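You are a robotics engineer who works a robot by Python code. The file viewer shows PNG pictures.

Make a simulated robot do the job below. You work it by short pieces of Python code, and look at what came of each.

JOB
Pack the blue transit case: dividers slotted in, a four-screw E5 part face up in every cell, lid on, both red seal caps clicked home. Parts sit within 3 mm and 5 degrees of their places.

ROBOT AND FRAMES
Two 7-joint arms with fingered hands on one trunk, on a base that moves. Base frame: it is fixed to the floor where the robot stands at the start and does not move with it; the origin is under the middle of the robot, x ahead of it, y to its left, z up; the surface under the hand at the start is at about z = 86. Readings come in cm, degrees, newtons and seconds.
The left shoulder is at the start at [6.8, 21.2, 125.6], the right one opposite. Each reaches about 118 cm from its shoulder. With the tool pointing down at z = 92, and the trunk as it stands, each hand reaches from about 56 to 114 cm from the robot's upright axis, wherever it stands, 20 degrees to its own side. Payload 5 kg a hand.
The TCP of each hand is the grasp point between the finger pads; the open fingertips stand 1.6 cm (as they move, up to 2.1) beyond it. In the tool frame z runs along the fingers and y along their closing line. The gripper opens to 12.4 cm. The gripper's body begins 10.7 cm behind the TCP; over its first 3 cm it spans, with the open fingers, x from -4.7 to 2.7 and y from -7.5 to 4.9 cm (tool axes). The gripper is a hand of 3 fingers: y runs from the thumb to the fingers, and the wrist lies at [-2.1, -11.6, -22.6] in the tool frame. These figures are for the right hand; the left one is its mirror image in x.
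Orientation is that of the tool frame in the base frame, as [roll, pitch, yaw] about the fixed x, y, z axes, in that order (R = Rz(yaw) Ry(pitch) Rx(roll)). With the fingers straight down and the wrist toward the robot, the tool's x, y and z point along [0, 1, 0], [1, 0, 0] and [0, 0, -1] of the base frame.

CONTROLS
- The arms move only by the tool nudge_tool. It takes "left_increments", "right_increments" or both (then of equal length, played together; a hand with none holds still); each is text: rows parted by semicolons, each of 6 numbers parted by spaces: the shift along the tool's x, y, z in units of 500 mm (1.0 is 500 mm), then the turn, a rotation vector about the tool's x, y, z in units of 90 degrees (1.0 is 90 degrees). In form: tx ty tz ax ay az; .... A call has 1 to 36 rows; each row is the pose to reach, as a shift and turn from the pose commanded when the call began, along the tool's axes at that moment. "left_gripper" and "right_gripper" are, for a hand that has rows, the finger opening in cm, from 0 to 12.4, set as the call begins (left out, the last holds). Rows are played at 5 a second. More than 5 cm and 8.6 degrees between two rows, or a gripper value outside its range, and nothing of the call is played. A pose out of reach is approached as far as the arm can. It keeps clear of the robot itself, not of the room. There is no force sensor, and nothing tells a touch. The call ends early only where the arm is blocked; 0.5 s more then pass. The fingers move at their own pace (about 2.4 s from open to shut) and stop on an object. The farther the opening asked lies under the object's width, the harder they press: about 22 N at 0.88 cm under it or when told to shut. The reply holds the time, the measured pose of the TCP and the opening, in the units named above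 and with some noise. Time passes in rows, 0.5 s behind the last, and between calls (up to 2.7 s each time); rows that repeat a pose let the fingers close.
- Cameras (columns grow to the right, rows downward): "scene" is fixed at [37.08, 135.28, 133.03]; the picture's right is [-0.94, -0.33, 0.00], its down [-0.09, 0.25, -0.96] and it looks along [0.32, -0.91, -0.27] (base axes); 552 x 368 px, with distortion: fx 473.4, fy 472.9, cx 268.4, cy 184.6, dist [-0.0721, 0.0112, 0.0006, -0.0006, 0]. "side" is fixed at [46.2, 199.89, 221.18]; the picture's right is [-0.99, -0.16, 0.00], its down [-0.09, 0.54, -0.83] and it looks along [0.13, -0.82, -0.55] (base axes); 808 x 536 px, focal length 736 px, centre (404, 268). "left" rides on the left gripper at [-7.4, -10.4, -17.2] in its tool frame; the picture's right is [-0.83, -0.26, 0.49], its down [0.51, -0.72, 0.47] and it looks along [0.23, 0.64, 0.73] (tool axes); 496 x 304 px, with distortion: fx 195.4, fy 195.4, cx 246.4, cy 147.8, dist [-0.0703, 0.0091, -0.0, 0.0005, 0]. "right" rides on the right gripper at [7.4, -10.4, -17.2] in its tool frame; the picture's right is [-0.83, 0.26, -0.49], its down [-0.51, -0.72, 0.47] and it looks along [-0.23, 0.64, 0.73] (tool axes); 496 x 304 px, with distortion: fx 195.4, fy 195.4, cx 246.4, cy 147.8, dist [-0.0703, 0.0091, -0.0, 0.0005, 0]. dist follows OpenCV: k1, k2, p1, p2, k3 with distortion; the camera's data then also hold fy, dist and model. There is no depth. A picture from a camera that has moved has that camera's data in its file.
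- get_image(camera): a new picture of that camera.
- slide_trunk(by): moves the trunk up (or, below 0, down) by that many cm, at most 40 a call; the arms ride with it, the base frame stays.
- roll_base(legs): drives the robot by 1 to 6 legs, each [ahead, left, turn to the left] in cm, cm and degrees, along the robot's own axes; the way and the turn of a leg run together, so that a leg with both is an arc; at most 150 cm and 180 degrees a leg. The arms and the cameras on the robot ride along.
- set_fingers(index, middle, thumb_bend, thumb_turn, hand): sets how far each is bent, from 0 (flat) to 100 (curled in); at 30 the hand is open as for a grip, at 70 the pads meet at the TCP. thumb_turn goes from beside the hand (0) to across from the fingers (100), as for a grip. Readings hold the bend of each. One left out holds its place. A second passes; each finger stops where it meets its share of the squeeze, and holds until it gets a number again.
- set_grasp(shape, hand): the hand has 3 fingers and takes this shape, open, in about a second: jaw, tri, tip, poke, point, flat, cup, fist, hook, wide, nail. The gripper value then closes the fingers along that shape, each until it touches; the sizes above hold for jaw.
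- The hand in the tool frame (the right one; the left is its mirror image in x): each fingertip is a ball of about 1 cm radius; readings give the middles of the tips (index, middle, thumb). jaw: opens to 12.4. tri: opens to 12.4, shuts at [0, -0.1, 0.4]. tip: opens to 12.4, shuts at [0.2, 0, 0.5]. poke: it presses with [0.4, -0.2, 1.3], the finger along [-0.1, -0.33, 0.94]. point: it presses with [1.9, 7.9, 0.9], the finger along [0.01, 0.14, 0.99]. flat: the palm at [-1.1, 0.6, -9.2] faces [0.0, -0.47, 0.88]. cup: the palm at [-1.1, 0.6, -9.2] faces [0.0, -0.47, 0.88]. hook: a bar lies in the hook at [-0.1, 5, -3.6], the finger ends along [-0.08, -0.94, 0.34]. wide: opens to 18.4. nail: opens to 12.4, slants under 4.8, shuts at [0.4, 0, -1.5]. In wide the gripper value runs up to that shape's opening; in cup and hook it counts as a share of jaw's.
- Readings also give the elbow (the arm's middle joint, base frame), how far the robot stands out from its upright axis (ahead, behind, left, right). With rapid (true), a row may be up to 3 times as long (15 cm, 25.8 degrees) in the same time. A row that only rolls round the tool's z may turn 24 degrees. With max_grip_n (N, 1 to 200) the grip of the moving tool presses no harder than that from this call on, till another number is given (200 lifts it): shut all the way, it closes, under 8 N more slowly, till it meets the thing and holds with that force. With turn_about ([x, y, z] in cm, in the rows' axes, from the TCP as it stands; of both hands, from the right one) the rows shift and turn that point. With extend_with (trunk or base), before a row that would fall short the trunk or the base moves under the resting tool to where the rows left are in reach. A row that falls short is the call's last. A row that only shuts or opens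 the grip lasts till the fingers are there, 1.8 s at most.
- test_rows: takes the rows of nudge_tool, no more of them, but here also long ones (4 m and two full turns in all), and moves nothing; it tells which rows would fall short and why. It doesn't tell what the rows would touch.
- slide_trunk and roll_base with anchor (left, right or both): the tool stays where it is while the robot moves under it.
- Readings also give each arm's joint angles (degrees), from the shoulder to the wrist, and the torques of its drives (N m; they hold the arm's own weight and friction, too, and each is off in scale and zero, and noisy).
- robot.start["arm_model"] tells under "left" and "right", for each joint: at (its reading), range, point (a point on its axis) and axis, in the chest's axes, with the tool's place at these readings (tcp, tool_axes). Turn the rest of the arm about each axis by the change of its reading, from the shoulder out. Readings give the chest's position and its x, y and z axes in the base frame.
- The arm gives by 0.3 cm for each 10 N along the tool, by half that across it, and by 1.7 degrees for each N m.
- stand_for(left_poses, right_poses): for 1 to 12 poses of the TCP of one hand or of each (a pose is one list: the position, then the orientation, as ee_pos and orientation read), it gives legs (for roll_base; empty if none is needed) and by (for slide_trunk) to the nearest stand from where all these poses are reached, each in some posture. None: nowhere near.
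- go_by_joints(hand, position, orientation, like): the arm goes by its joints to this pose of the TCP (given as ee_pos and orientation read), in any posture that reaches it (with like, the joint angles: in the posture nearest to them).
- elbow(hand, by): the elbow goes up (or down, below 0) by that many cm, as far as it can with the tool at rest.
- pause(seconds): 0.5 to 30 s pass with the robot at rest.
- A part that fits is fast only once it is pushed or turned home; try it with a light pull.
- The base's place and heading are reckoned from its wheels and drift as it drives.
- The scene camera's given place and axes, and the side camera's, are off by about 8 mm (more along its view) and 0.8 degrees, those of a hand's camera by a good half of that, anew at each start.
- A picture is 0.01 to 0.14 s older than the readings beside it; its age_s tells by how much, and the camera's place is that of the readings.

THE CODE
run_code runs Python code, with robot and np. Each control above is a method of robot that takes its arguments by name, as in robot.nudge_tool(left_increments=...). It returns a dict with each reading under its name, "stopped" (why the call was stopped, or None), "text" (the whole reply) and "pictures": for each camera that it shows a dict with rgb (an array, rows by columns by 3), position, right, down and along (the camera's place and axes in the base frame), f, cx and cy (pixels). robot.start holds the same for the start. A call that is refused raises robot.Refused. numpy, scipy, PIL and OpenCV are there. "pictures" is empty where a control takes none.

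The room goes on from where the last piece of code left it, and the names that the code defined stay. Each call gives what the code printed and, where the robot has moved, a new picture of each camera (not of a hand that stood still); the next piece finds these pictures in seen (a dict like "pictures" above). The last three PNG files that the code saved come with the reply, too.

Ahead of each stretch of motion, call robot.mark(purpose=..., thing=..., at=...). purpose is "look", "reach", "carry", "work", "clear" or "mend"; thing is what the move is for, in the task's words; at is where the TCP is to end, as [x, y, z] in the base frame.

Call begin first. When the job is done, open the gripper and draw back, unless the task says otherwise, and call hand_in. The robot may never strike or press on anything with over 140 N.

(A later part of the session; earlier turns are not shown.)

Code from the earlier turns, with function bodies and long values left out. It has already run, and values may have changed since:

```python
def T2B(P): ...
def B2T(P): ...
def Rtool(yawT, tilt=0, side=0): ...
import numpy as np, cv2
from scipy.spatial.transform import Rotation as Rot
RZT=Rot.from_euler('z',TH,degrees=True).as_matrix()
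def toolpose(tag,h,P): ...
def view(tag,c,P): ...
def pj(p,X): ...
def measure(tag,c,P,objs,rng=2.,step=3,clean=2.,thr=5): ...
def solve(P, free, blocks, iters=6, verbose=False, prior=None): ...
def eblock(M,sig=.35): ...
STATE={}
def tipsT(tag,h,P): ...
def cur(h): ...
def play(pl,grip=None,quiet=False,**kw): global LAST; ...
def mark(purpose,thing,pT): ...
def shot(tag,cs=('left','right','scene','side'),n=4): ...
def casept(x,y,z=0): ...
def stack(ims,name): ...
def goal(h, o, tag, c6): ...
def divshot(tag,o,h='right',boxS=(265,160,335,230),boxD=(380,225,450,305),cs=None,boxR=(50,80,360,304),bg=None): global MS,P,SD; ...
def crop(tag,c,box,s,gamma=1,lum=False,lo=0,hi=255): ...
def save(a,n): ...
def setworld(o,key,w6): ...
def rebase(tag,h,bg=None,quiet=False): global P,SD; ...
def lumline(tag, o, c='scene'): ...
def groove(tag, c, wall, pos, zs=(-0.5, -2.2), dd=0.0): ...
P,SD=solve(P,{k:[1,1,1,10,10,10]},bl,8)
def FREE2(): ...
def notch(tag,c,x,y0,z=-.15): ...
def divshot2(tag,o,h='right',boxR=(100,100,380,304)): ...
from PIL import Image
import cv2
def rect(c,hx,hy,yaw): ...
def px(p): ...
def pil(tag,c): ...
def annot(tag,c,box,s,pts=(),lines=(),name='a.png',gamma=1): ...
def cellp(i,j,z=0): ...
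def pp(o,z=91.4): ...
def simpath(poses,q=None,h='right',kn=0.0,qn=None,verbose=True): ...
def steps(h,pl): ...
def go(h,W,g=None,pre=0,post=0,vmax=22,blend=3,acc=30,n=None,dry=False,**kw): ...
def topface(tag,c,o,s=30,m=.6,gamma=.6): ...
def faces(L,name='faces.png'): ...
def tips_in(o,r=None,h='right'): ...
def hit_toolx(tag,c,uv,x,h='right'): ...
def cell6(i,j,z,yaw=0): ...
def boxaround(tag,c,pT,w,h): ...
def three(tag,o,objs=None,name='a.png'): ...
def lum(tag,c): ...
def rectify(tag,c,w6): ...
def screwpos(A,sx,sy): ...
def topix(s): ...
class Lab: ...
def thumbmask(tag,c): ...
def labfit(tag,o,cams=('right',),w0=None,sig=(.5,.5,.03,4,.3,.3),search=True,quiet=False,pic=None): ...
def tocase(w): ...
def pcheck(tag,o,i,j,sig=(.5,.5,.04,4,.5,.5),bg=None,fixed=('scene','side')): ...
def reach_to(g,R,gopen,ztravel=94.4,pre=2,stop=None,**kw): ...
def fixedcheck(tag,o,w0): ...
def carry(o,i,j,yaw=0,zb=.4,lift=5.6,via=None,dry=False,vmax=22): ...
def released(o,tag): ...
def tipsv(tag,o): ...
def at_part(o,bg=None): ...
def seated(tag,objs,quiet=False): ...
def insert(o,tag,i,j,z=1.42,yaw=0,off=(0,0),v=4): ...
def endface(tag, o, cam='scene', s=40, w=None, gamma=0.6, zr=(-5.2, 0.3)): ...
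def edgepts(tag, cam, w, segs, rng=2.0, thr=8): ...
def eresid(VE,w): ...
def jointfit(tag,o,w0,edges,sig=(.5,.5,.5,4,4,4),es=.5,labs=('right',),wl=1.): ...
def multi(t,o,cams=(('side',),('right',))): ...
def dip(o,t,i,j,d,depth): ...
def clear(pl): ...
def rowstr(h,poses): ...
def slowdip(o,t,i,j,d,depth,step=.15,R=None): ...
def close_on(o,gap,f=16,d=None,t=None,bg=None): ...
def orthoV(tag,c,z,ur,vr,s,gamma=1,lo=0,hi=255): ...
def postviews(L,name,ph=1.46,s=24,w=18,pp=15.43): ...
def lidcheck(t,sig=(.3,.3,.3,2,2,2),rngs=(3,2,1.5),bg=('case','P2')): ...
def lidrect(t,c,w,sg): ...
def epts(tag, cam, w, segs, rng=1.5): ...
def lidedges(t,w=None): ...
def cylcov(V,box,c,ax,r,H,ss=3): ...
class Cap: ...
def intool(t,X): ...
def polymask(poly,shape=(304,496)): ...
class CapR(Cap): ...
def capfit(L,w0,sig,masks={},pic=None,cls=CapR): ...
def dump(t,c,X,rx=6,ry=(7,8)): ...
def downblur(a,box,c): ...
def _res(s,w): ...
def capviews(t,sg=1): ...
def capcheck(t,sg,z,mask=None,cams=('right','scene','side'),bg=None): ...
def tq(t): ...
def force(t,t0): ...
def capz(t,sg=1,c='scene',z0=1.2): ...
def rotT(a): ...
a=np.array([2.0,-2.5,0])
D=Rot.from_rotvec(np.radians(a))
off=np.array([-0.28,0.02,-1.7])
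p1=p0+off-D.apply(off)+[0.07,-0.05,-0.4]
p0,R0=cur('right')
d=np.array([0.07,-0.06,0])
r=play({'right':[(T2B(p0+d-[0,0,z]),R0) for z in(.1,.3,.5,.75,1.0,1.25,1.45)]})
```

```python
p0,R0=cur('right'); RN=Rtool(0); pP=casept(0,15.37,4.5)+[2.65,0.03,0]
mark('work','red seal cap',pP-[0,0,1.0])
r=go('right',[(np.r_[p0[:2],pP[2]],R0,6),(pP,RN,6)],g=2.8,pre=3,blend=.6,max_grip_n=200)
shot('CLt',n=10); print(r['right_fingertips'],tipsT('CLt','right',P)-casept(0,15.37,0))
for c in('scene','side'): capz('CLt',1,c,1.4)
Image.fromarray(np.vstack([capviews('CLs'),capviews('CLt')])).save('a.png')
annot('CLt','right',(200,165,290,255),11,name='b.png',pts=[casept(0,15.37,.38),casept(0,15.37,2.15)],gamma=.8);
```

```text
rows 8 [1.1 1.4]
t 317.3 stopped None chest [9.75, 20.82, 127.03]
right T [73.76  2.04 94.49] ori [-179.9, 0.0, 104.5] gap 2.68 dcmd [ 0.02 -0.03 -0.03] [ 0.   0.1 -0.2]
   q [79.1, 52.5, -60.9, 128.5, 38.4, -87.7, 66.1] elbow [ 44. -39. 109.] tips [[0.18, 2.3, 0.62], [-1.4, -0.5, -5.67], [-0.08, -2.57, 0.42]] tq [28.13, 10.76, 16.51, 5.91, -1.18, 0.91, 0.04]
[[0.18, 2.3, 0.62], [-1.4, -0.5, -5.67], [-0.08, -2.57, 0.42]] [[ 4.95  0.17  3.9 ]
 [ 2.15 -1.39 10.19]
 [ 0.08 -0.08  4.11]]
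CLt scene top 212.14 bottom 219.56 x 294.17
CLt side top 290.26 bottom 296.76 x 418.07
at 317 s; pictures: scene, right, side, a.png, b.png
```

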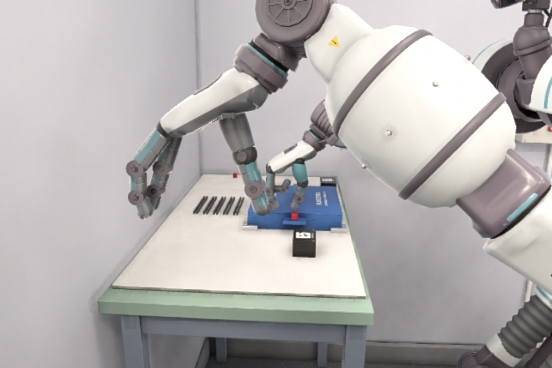

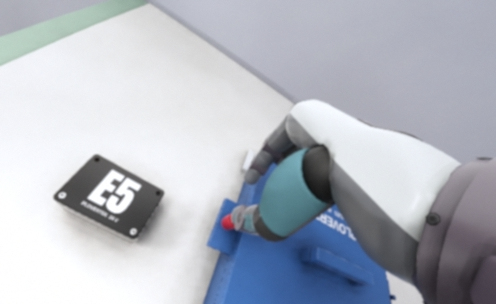

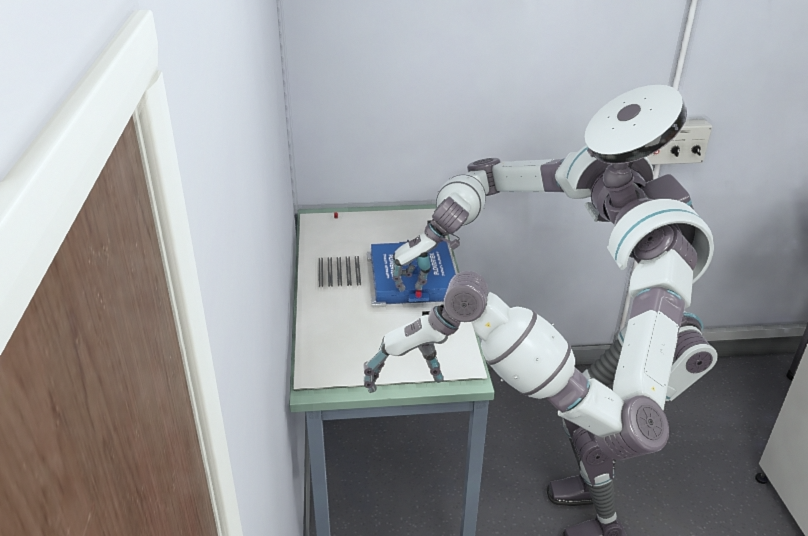

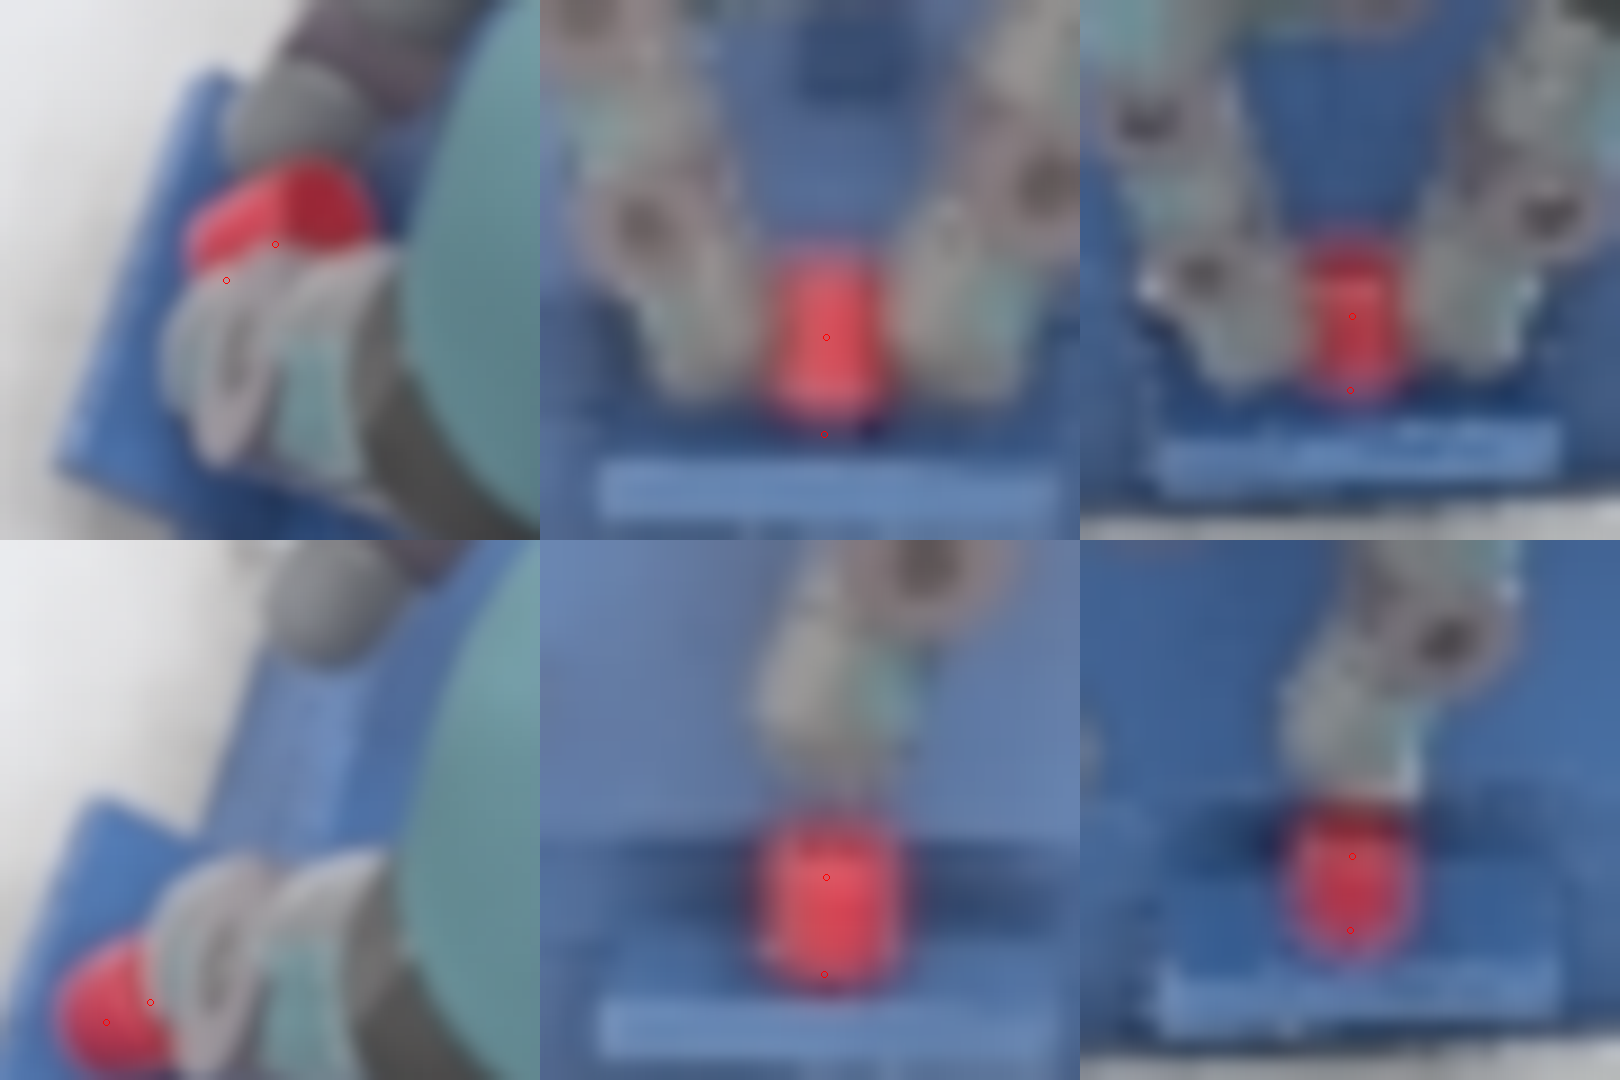

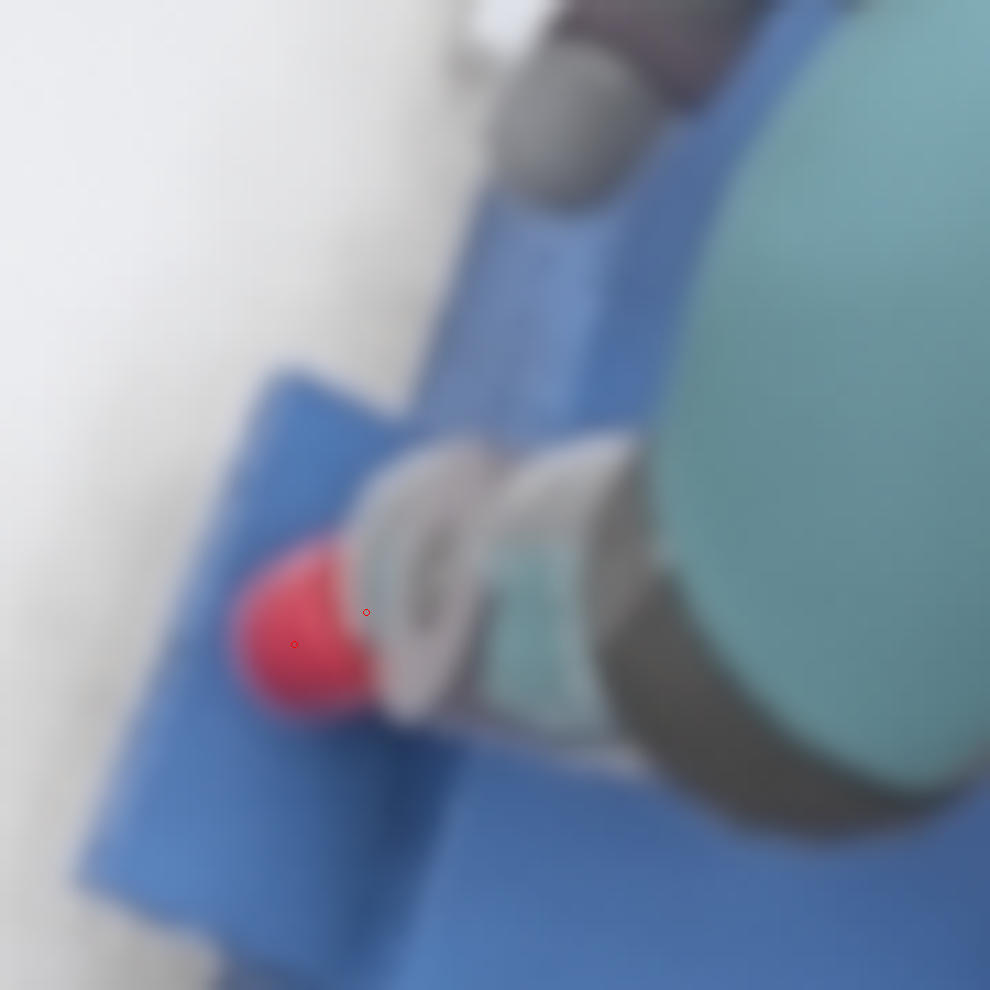

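```python
dump('CLt','scene',casept(0,15.37,1.2),ry=(8,8)); dump('CLt','side',casept(0,15.37,1.2),ry=(7,7))
ims=[]
for t,c,X in[('CLt','scene',casept(0,15.37,1.2)),('CLt','side',casept(0,15.37,1.2)),('CLt','right',casept(0,15.37,1.2)),('CLg','right',P['capL']-[0,0,.9])]:
    V=view(t,c,P); x,y=pj(V,X).round().astype(int); h=9 if c!='right' else 18; I=V['f32'][y-h:y+h,x-h:x+h]
    ims.append(np.vstack([cv2.resize(np.clip(a,0,255).astype(np.uint8),(360,360),interpolation=cv2.INTER_NEAREST) for a in(I,np.dstack([(I@[.3,.59,.11]-30)*2]*3),np.dstack([I[...,0]]*3))]))
Image.fromarray(np.hstack(ims)).save('a.png')
MT=polymask([(231,205),(231,219),(235,229),(260,232),(260,200),(238,200)])
w=capfit([('CLt','right'),('CLt','scene'),('CLt','side')],np.r_[casept(0,15.37,.4),0,0,.74,1.75],[.3,.3,.3,5,5,.2,.2],masks={('CLt','right'):MT},pic='b.png'); print(w[:3]-casept(0,15.37,0))
```

```text
scene uv [293.77 216.34] cols [288 289 290 291 292 293 294 295 296 297 298 299 300]
208  -22  -20  -15   -8   -2    1    2    1   -2   -8  -16  -22  -25  |    97   94   94  100   99   98   99   98   98   96   90   96   99
209  -23  -21  -18  -12   -5    0    2    3    0   -6  -15  -22  -25  |    97   96   94   93   96   94   95   97   93   97   95   97   99
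210  -23  -21  -18  -12   -4    1    5    7    3   -6  -16  -23  -25  |    98   96   94   86   86   86   86   91   85   91   94   96  100
211  -22  -20  -14   -2   12   22   26   27   19    4  -12  -21  -24  |    97   95   91   82   77   71   69   74   73   82   91   97  101
212  -20  -15   -2   21   46   62   67   67   55   28    0  -16  -22  |    83   78   70   66   68   58   58   60   65   77   84   91   96
213  -17  -10   10   45   81  102  111  110   94   57   16  -10  -19  |    58   52   47   58   67   51   54   48   55   63   56   57   62
214  -16   -7   18   60  102  128  139  139  119   75   25   -5  -16  |    58   52   46   58   71   68   67   62   58   60   51   54   60
215  -16   -6   19   63  108  137  150  150  127   80   28   -4  -15  |    54   48   41   52   64   61   59   57   54   57   47   48   53
216  -18   -8   17   60  105  136  151  149  125   77   25   -6  -17  |    54   48   42   52   63   56   51   48   48   57   47   48   52
217  -21  -11   13   55  100  131  146  144  118   70   19  -10  -21  |    64   56   51   58   64   57   53   50   50   63   54   57   62
218  -25  -16    6   44   88  119  133  129  103   56   10  -16  -25  |    75   66   63   75   66   57   54   50   51   68   66   76   82
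219  -28  -21   -5   23   58   85   97   92   68   31   -3  -21  -28  |    78   68   59   58   56   57   55   55   52   64   68   82   87
220  -30  -27  -18   -3   15   32   40   36   21    0  -18  -27  -30  |    84   76   72   66   61   55   49   57   59   71   80   88   91
221  -32  -31  -28  -23  -17  -10   -7   -9  -15  -22  -27  -30  -30  |   110  109  109  108  107  106  103  103  100  106  106  105  104
222  -33  -33  -32  -31  -30  -29  -28  -28  -29  -30  -31  -31  -30  |   114  114  114  114  113  112  112  110  108  108  108  107  108
223  -30  -30  -30  -30  -30  -30  -30  -30  -29  -29  -30  -29  -29  |   113  113  113  115  114  115  113  110  108  110  108  107  107
side uv [418.07 293.81] cols [412 413 414 415 416 417 418 419 420 421 422 423 424]
287  -31  -28  -21  -13   -7   -5   -5   -9  -15  -22  -26  -29  -31  |    73   70   70   93  107  108  103  101  107  123   83   76   80
288  -30  -27  -23  -14   -7   -2   -1   -2   -8  -14  -22  -27  -29  |    73   73   70   83   91   95   99  101  108  132   85   77   80
289  -28  -26  -21  -11    2   12   16   14    5   -6  -16  -23  -26  |    76   77   70   66   69   79   92  101  112  119   73   70   73
290  -25  -22  -14    2   25   42   48   43   27    5  -12  -21  -23  |    57   54   48   41   40   40   46   50   53   62   50   55   64
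291  -23  -19   -7   19   51   74   81   74   52   19   -7  -19  -23  |    50   43   33   35   41   31   29   32   29   39   43   50   57
292  -24  -19   -3   29   70   96  105   99   73   31   -4  -21  -26  |    50   41   29   38   57   49   46   50   48   50   44   50   56
293  -27  -22   -6   31   78  110  121  114   84   36   -5  -24  -30  |    55   51   44   50   53   45   46   50   52   63   60   68   72
294  -30  -27  -10   27   78  113  125  118   85   35   -7  -27  -32  |    69   69   59   58   50   39   36   40   47   64   61   69   73
295  -33  -30  -16   20   69  105  118  110   77   28  -11  -28  -33  |    71   71   64   57   48   41   38   41   48   64   61   69   73
296  -34  -31  -21    5   45   78   91   83   53   13  -16  -29  -33  |    72   72   68   65   60   52   46   53   61   63   60   69   75
297  -34  -33  -28  -13   10   32   43   37   17   -7  -24  -31  -33  |    72   72   73   63   68   65   58   68   66   64   67   70   77
298  -35  -34  -32  -27  -18   -9   -3   -5  -14  -24  -29  -32  -33  |    76   78   88   83   76   73   81   80   77   85   90   92   99
299  -34  -33  -32  -32  -30  -28  -26  -26  -27  -29  -30  -31  -31  |   101   99   99   95  101   98   95   93   87   86   89   98   95
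300  -32  -30  -29  -29  -29  -28  -28  -27  -26  -25  -25  -25  -26  |   101  100   98  100   98   97   93   94   92   90   91   93   92
[71.14  2.05 90.68 -6.96  6.57  0.78  1.58] sd [0.01 0.02 0.02 1.23 1.35 0.01 0.06] rms [15.4, 14.3, 11.0]
[0.05 0.01 0.66]
at 317 s; pictures: a.png, b.png
```

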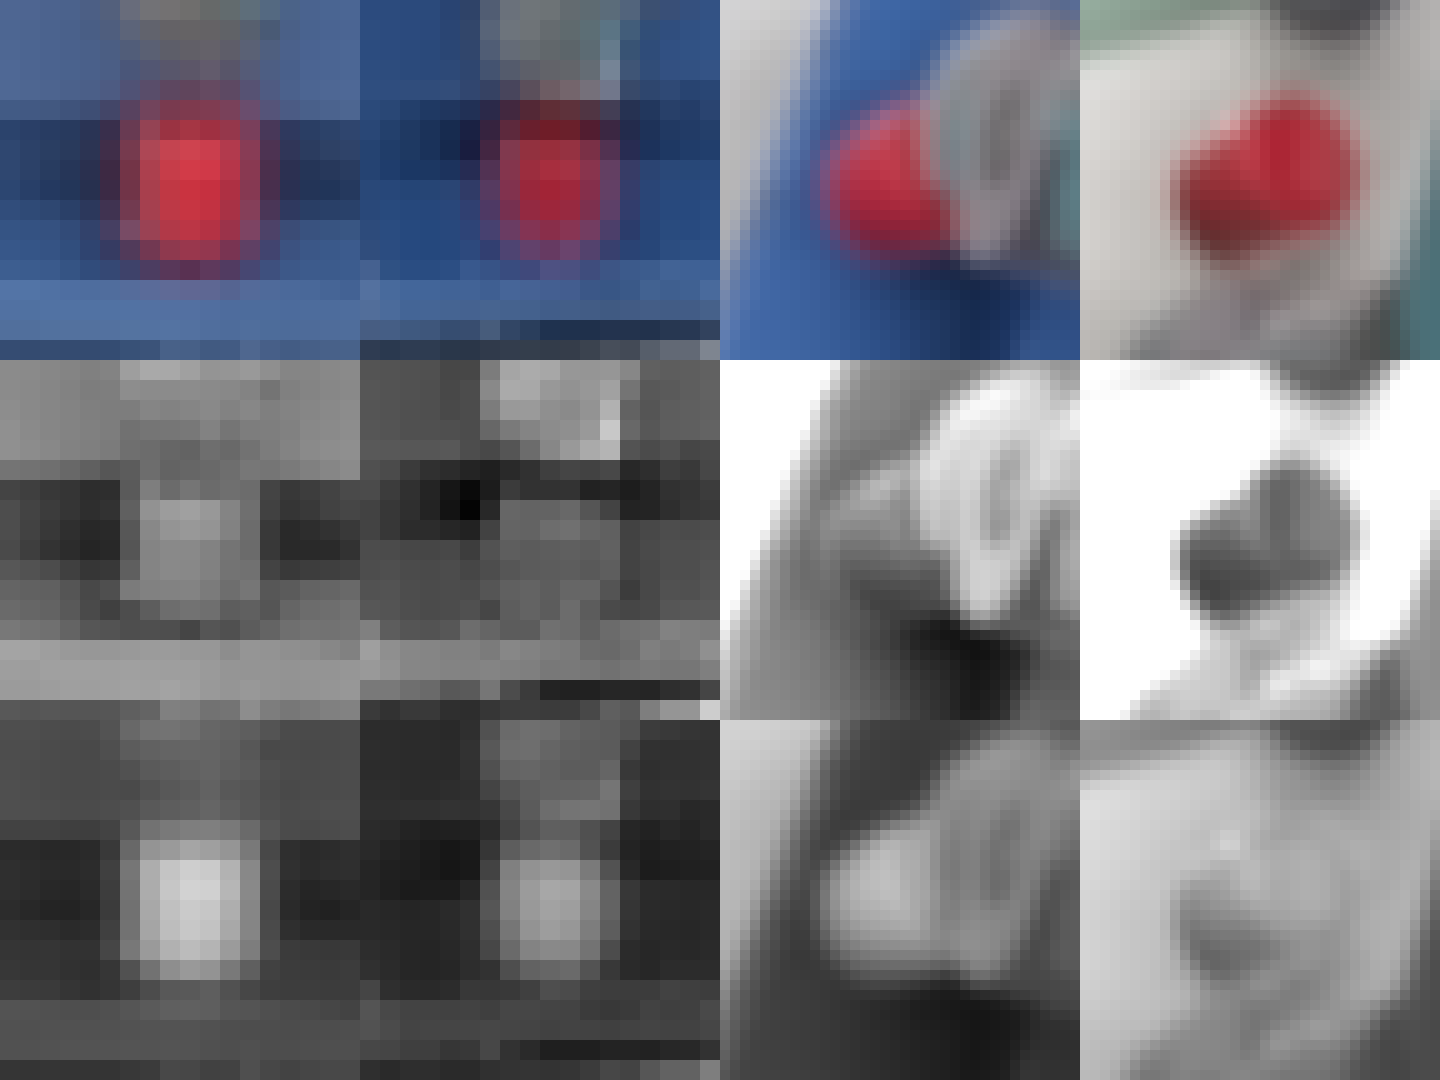

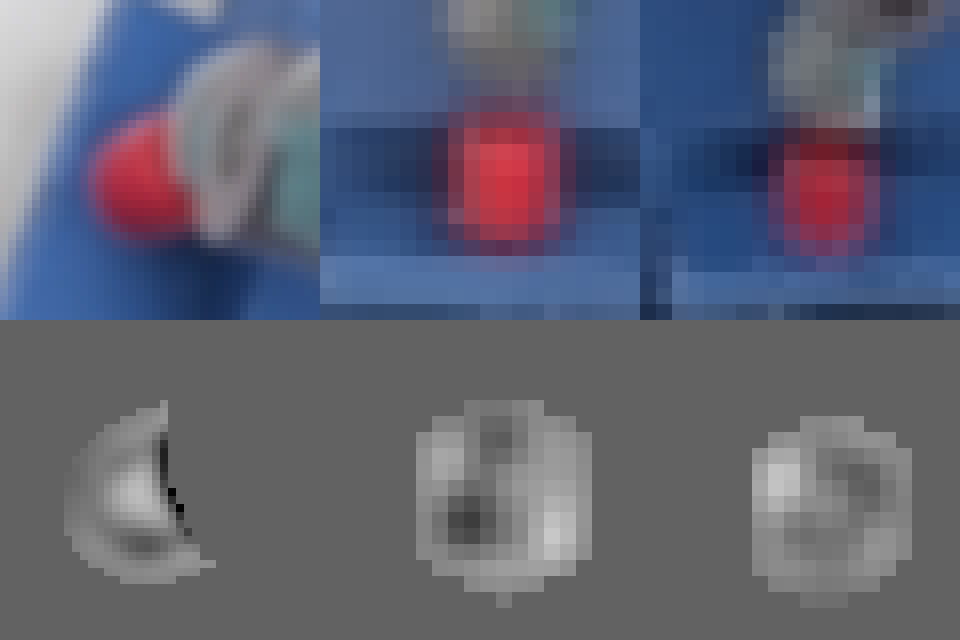

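```python
p0,R0=cur('right')
r=play({'right':[(T2B(p0+[0.03,0.06,-z]),R0) for z in(.3,.6,.85,1.1,1.35,1.6,1.8,2.0)]})
shot('CLu',n=10); force('CLu','CLt'); print(r['right_fingertips'],r['right_bend'],tipsT('CLu','right',P)-casept(0,15.37,0))
for c in('scene','side'): capz('CLu',1,c,1.4)
Image.fromarray(np.vstack([capviews('CLt'),capviews('CLu')])).save('a.png')
```

```text
t 319.4 stopped None chest [9.47, 20.76, 127.01]
right T [73.51  2.21 93.65] ori [-179.3, -0.2, 104.7] gap 2.86 dcmd [-0.26  0.08  1.13] [0.2 0.7 0. ]
   q [79.0, 52.4, -61.8, 127.8, 38.5, -86.8, 66.3] elbow [ 43. -39. 109.] tips [[0.18, 2.3, 0.62], [-1.4, -0.5, -5.67], [-0.07, -2.42, 0.34]] tq [16.97, 11.74, 5.91, 0.31, 0.11, -0.02, -0.33]
force by hand [  4.5   0.2 -23.5] res [ 0.8  0.2 -0.6  0.1 -0.   0.1 -0.2]
[[0.18, 2.3, 0.62], [-1.4, -0.5, -5.67], [-0.07, -2.42, 0.34]] [59.0, 93.0, 60.0, 100.0] [[ 4.78  0.39  3.06]
 [ 2.06 -1.21  9.38]
 [ 0.06  0.15  3.4 ]]
CLu scene top 213.02 bottom 219.92 x 294.15
CLu side top 291.78 bottom 297.17 x 417.97
at 319 s; pictures: scene, right, side, a.png
```

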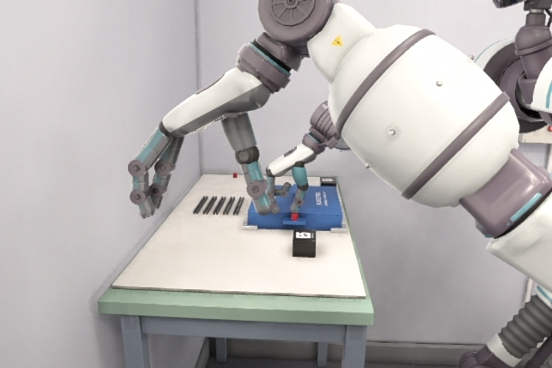

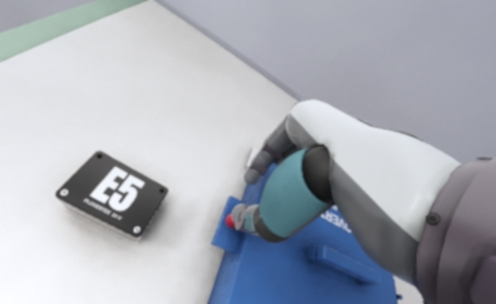

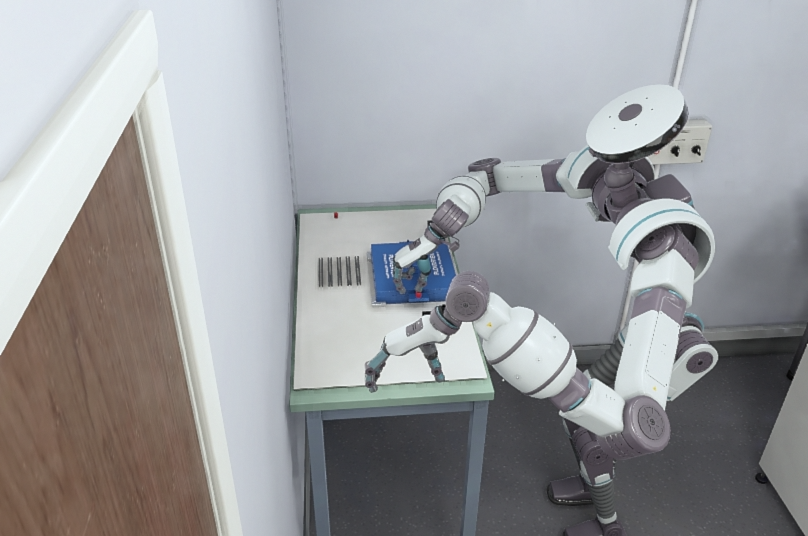

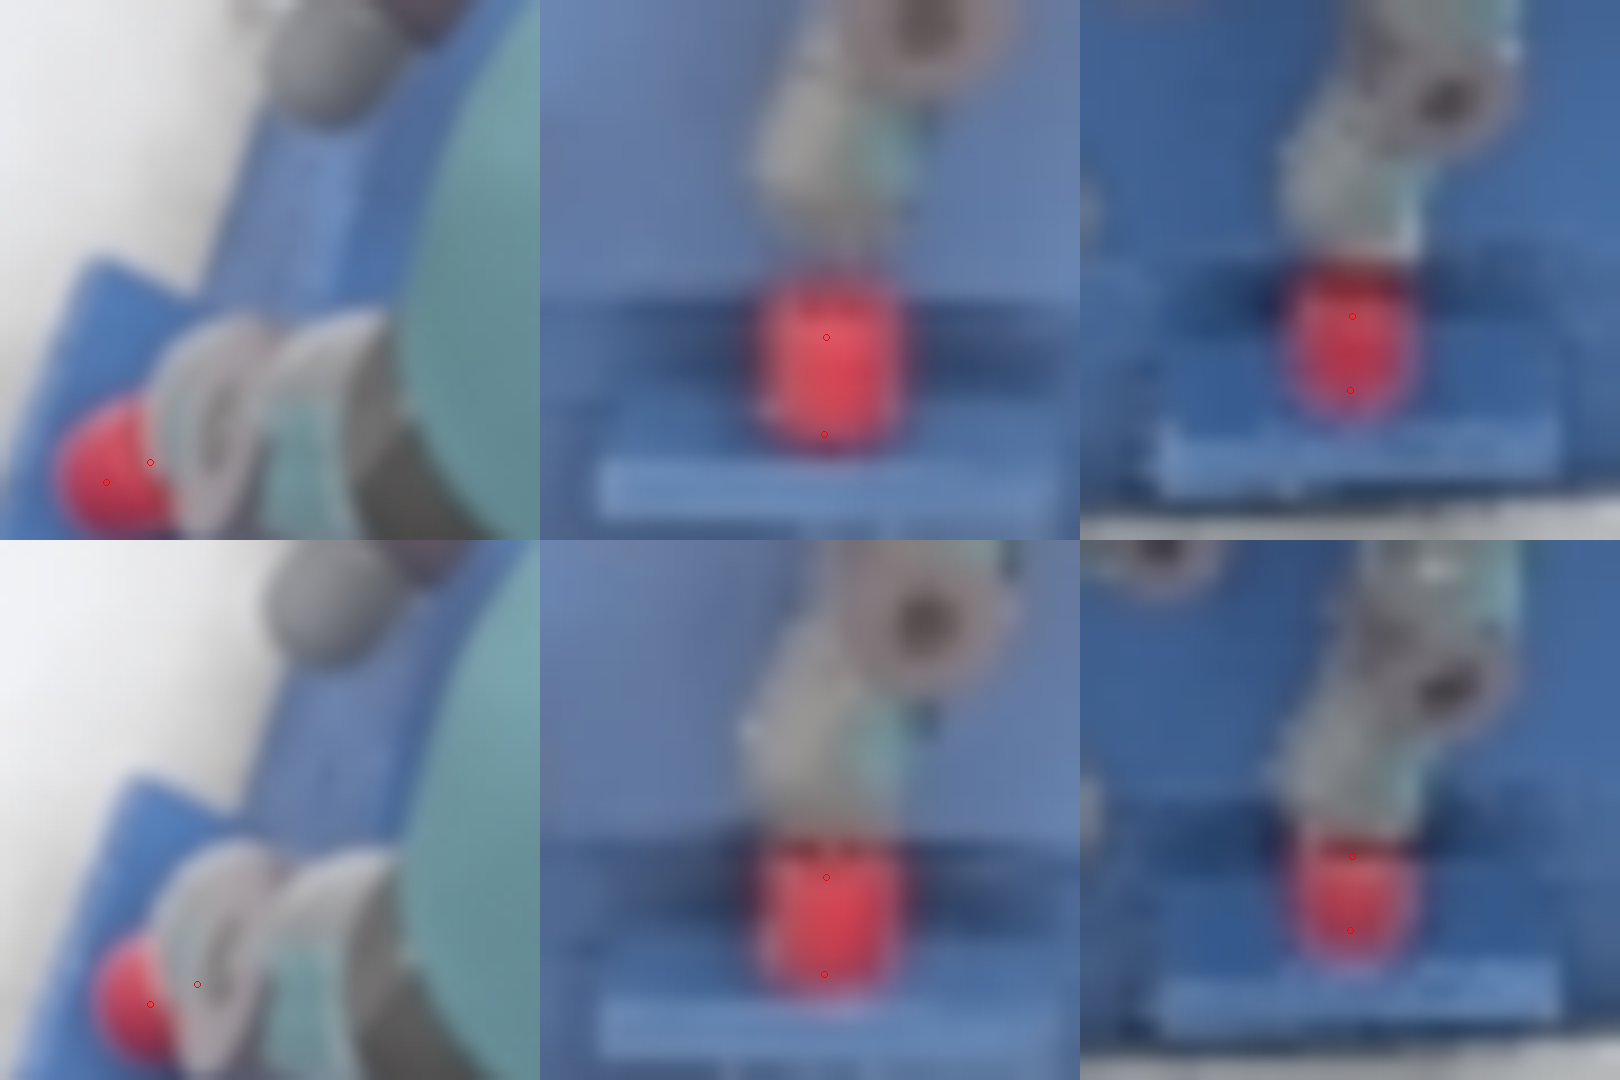

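```python
p0,R0=cur('right')
r=play({'right':[(T2B(p0+[0.0,0.0,-z]),R0) for z in(.2,.4,.6)]})
shot('CLv',n=10); force('CLv','CLt'); print(r['right_fingertips'],r['right_bend'],tipsT('CLv','right',P)-casept(0,15.37,0))
for c in('scene','side'): capz('CLv',1,c,1.4)
Image.fromarray(np.vstack([capviews('CLu'),capviews('CLv')])).save('a.png')
```

```text
t 320.3 stopped None chest [9.35, 20.78, 126.97]
right T [73.63  2.27 93.78] ori [-179.1, -0.3, 104.7] gap 2.65 dcmd [-0.15  0.14  1.86] [0.3 0.9 0. ]
   q [79.0, 52.2, -61.7, 127.5, 38.8, -86.8, 66.1] elbow [ 43. -39. 108.] tips [[0.18, 2.3, 0.62], [-1.4, -0.5, -5.67], [-0.11, -2.44, 0.38]] tq [12.02, 11.38, 0.91, -1.41, 0.98, -0.71, -0.38]
force by hand [  4.5   0.3 -33.2] res [ 1.5 -0.5 -0.9  0.1 -0.   0.  -0.1]
[[0.18, 2.3, 0.62], [-1.4, -0.5, -5.67], [-0.11, -2.44, 0.38]] [59.0, 93.0, 61.0, 100.0] [[ 4.79  0.44  3.12]
 [ 2.1  -1.18  9.45]
 [ 0.06  0.14  3.44]]
CLv scene top 213.05 bottom 219.92 x 294.14
CLv side top 291.86 bottom 297.22 x 417.99
at 320 s; pictures: scene, side, a.png
```

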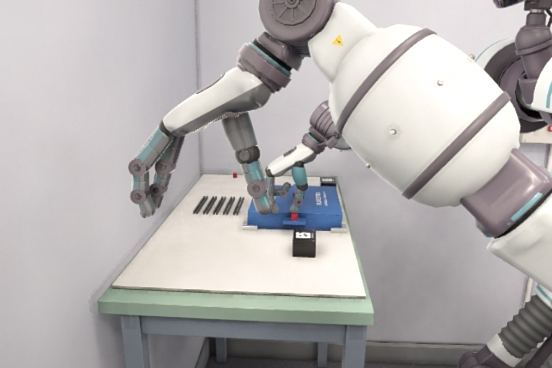

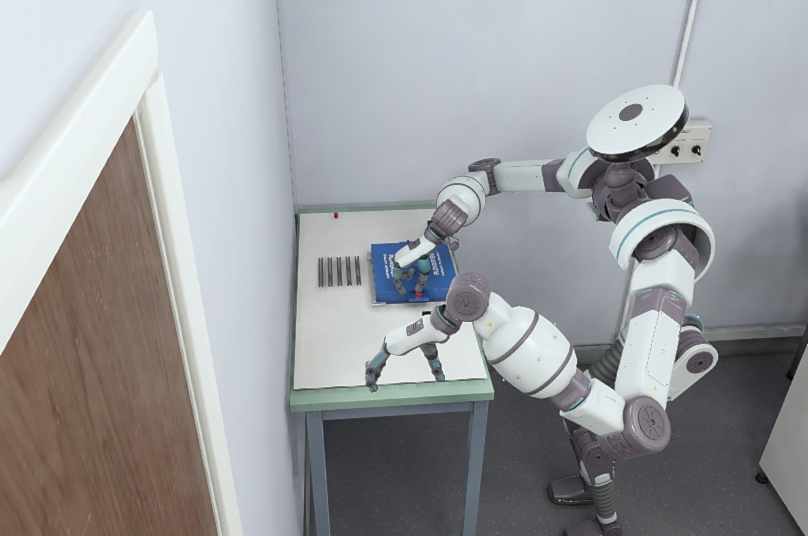

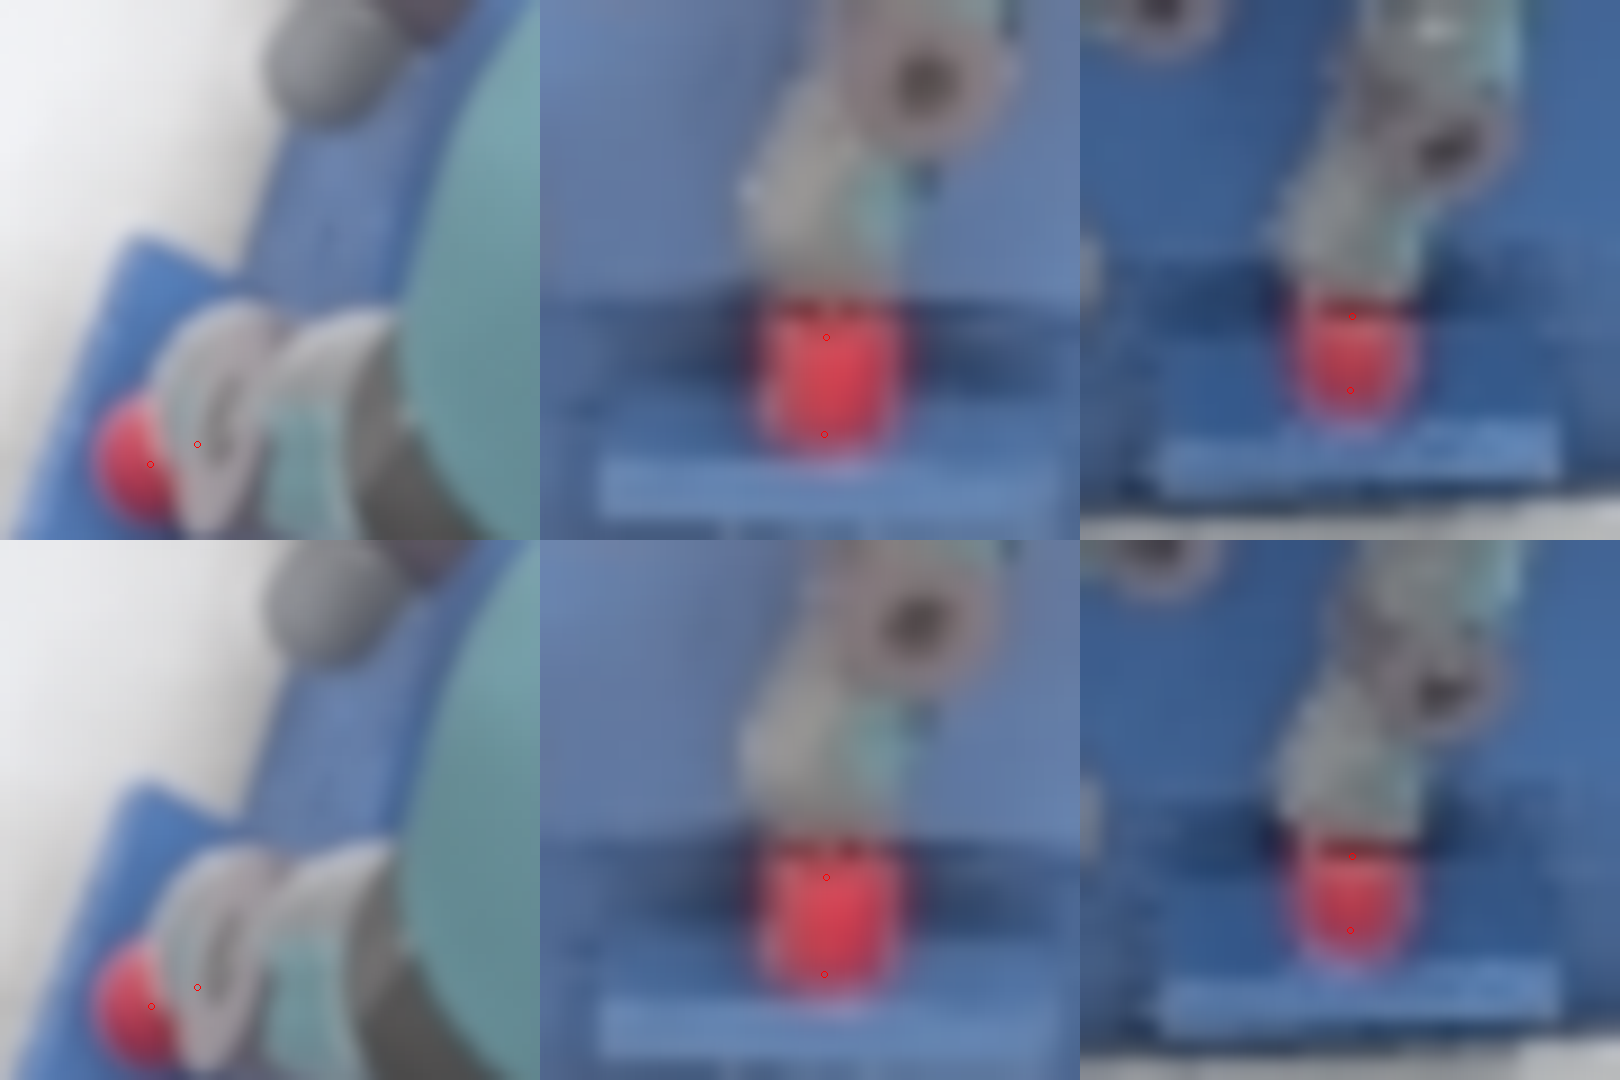

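```python
p0,R0=cur('right'); pg=casept(0,15.37,2.3)+[0.14,-0.07,0]
mark('work','red seal cap',pg)
r=go('right',[(np.r_[p0[:2],94.7],R0,6),(np.r_[pg[:2],94.7],R0,6),(pg,R0,4)],blend=.5)
shot('CLw',n=10); print(r['right_fingertips'],tipsT('CLw','right',P)-casept(0,15.37,0))
for c in('scene','side'): capz('CLw',1,c,1.4)
Image.fromarray(np.vstack([capviews('CLt'),capviews('CLw')])).save('a.png')
MW=polymask([(228,208),(241,203),(252,201),(260,199),(262,185),(280,185),(280,240),(228,240)])
capcheck('CLw',1,.4,mask=MW)
```

```text
rows 8 [1.1 0. ]
t 322.3 stopped None chest [9.86, 20.76, 127.02]
right T [70.96  2.09 92.48] ori [-180.0, 0.1, 104.6] gap 2.77 dcmd [-0.27  0.12  0.16] [-0.1  0.  -0.1]
   q [76.8, 54.0, -62.7, 131.6, 35.6, -87.1, 68.7] elbow [ 42. -40. 108.] tips [[0.18, 2.3, 0.62], [-1.4, -0.5, -5.67], [-0.05, -2.56, 0.39]] tq [27.26, 10.83, 16.32, 5.8, -1.15, 0.98, 0.07]
[[0.18, 2.3, 0.62], [-1.4, -0.5, -5.67], [-0.05, -2.56, 0.39]] [[ 2.14  0.21  1.85]
 [-0.66 -1.36  8.15]
 [-2.72 -0.01  2.08]]
CLw scene top 212.05 bottom 219.81 x 294.05
CLw side top 289.61 bottom 296.92 x 418.19
[71.07  2.1  90.55 -1.61 -0.21  0.8   1.77] sd [0.02 0.02 0.02 1.08 0.89 0.01 0.03] rms [14.4, 8.9, 7.1]
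rel post [-0.02  0.05  0.53] in tool [0.02 0.14 1.94] tool [70.93  2.08 92.49]
at 322 s; pictures: scene, right, side, a.png
```

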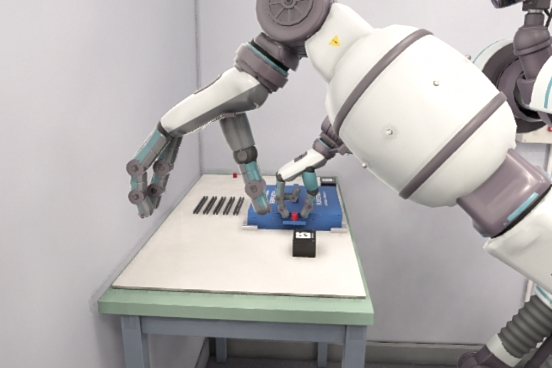

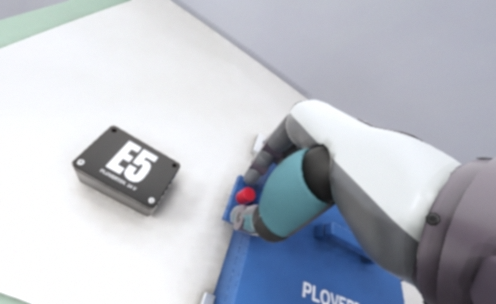

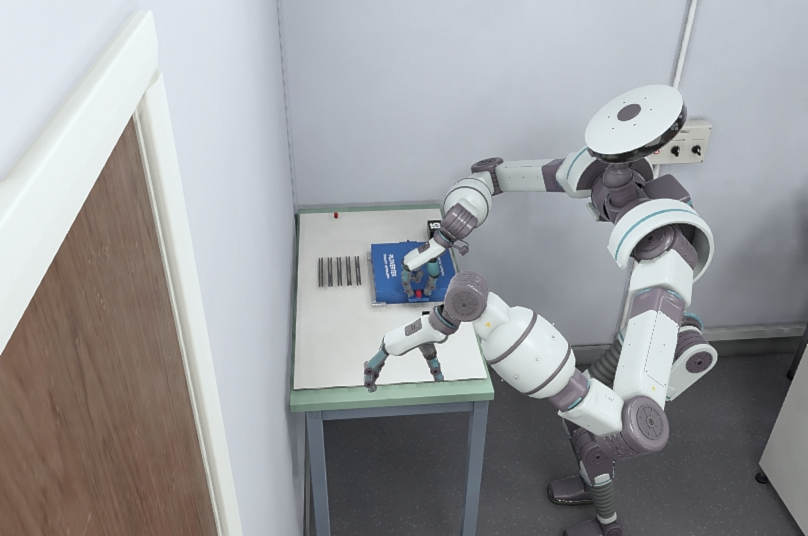

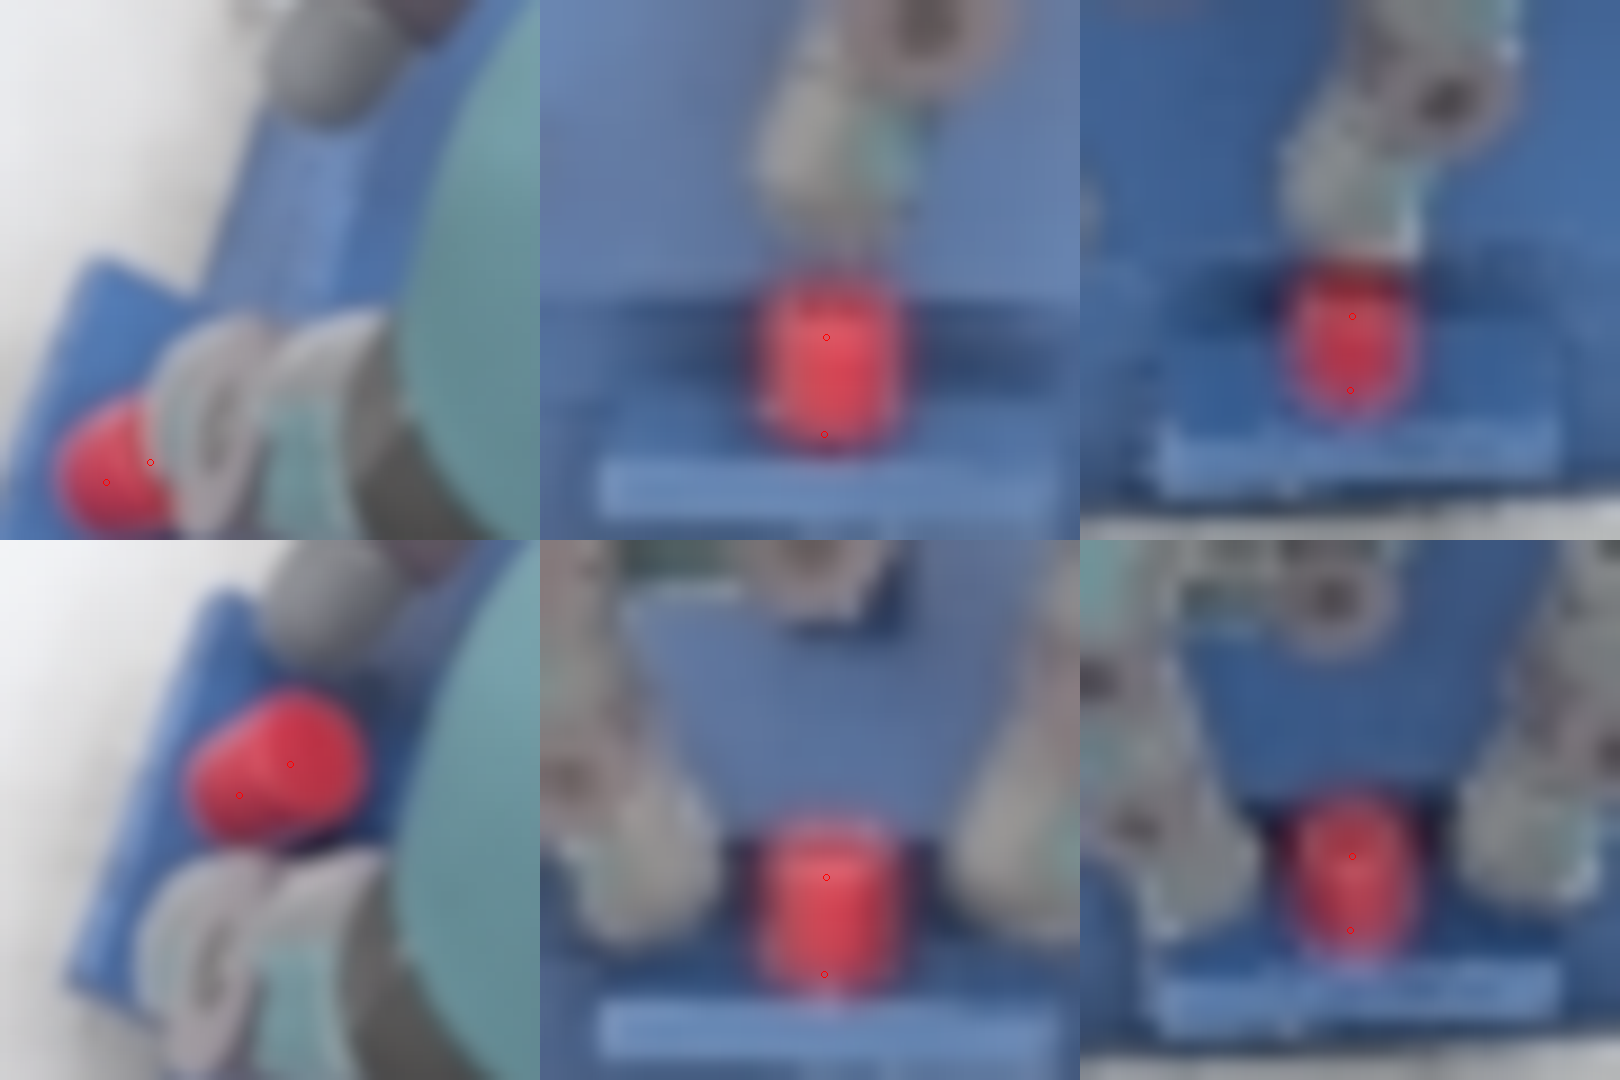

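```python
p0,R0=cur('right'); p1=p0+[0.15,-0.05,-0.22]
r=play({'right':[(T2B(p0+(p1-p0)*.5),R0)]+[(T2B(p1),R0)]*8},{'right':0.0},max_grip_n=2.5)
shot('CLx',n=10); print(r['right_fingertips'],tipsT('CLx','right',P)-casept(0,15.37,0)); force('CLx','CLw')
for c in('scene','side'): capz('CLx',1,c,1.4)
Image.fromarray(np.vstack([capviews('CLw'),capviews('CLx')])).save('a.png')
```

```text
t 324.2 stopped None chest [9.87, 20.77, 127.02]
right T [71.26  1.84 92.13] ori [-180.0, 0.1, 104.6] gap 1.19 dcmd [-0.12 -0.09  0.03] [-0.1  0.  -0.1]
   q [76.6, 54.1, -62.7, 131.1, 35.4, -86.6, 68.4] elbow [ 42. -40. 108.] tips [[0.27, 1.25, 0.46], [-1.39, -0.38, -6.28], [0.04, -1.93, 0.46]] tq [27.04, 12.24, 16.64, 5.78, -1.3, 1.08, 0.1]
[[0.27, 1.25, 0.46], [-1.39, -0.38, -6.28], [0.04, -1.93, 0.46]] [[ 1.45  0.14  1.65]
 [-0.18 -1.51  8.4 ]
 [-1.73 -0.09  1.66]]
force by hand [ 0.4 -0.1  0.4] res [-0.6  1.3  0.   0.1 -0.   0.1  0. ]
CLx scene top 212.07 bottom 219.87 x 294.08
CLx side top 289.68 bottom 297.06 x 418.4
at 324 s; pictures: scene, right, side, a.png
```

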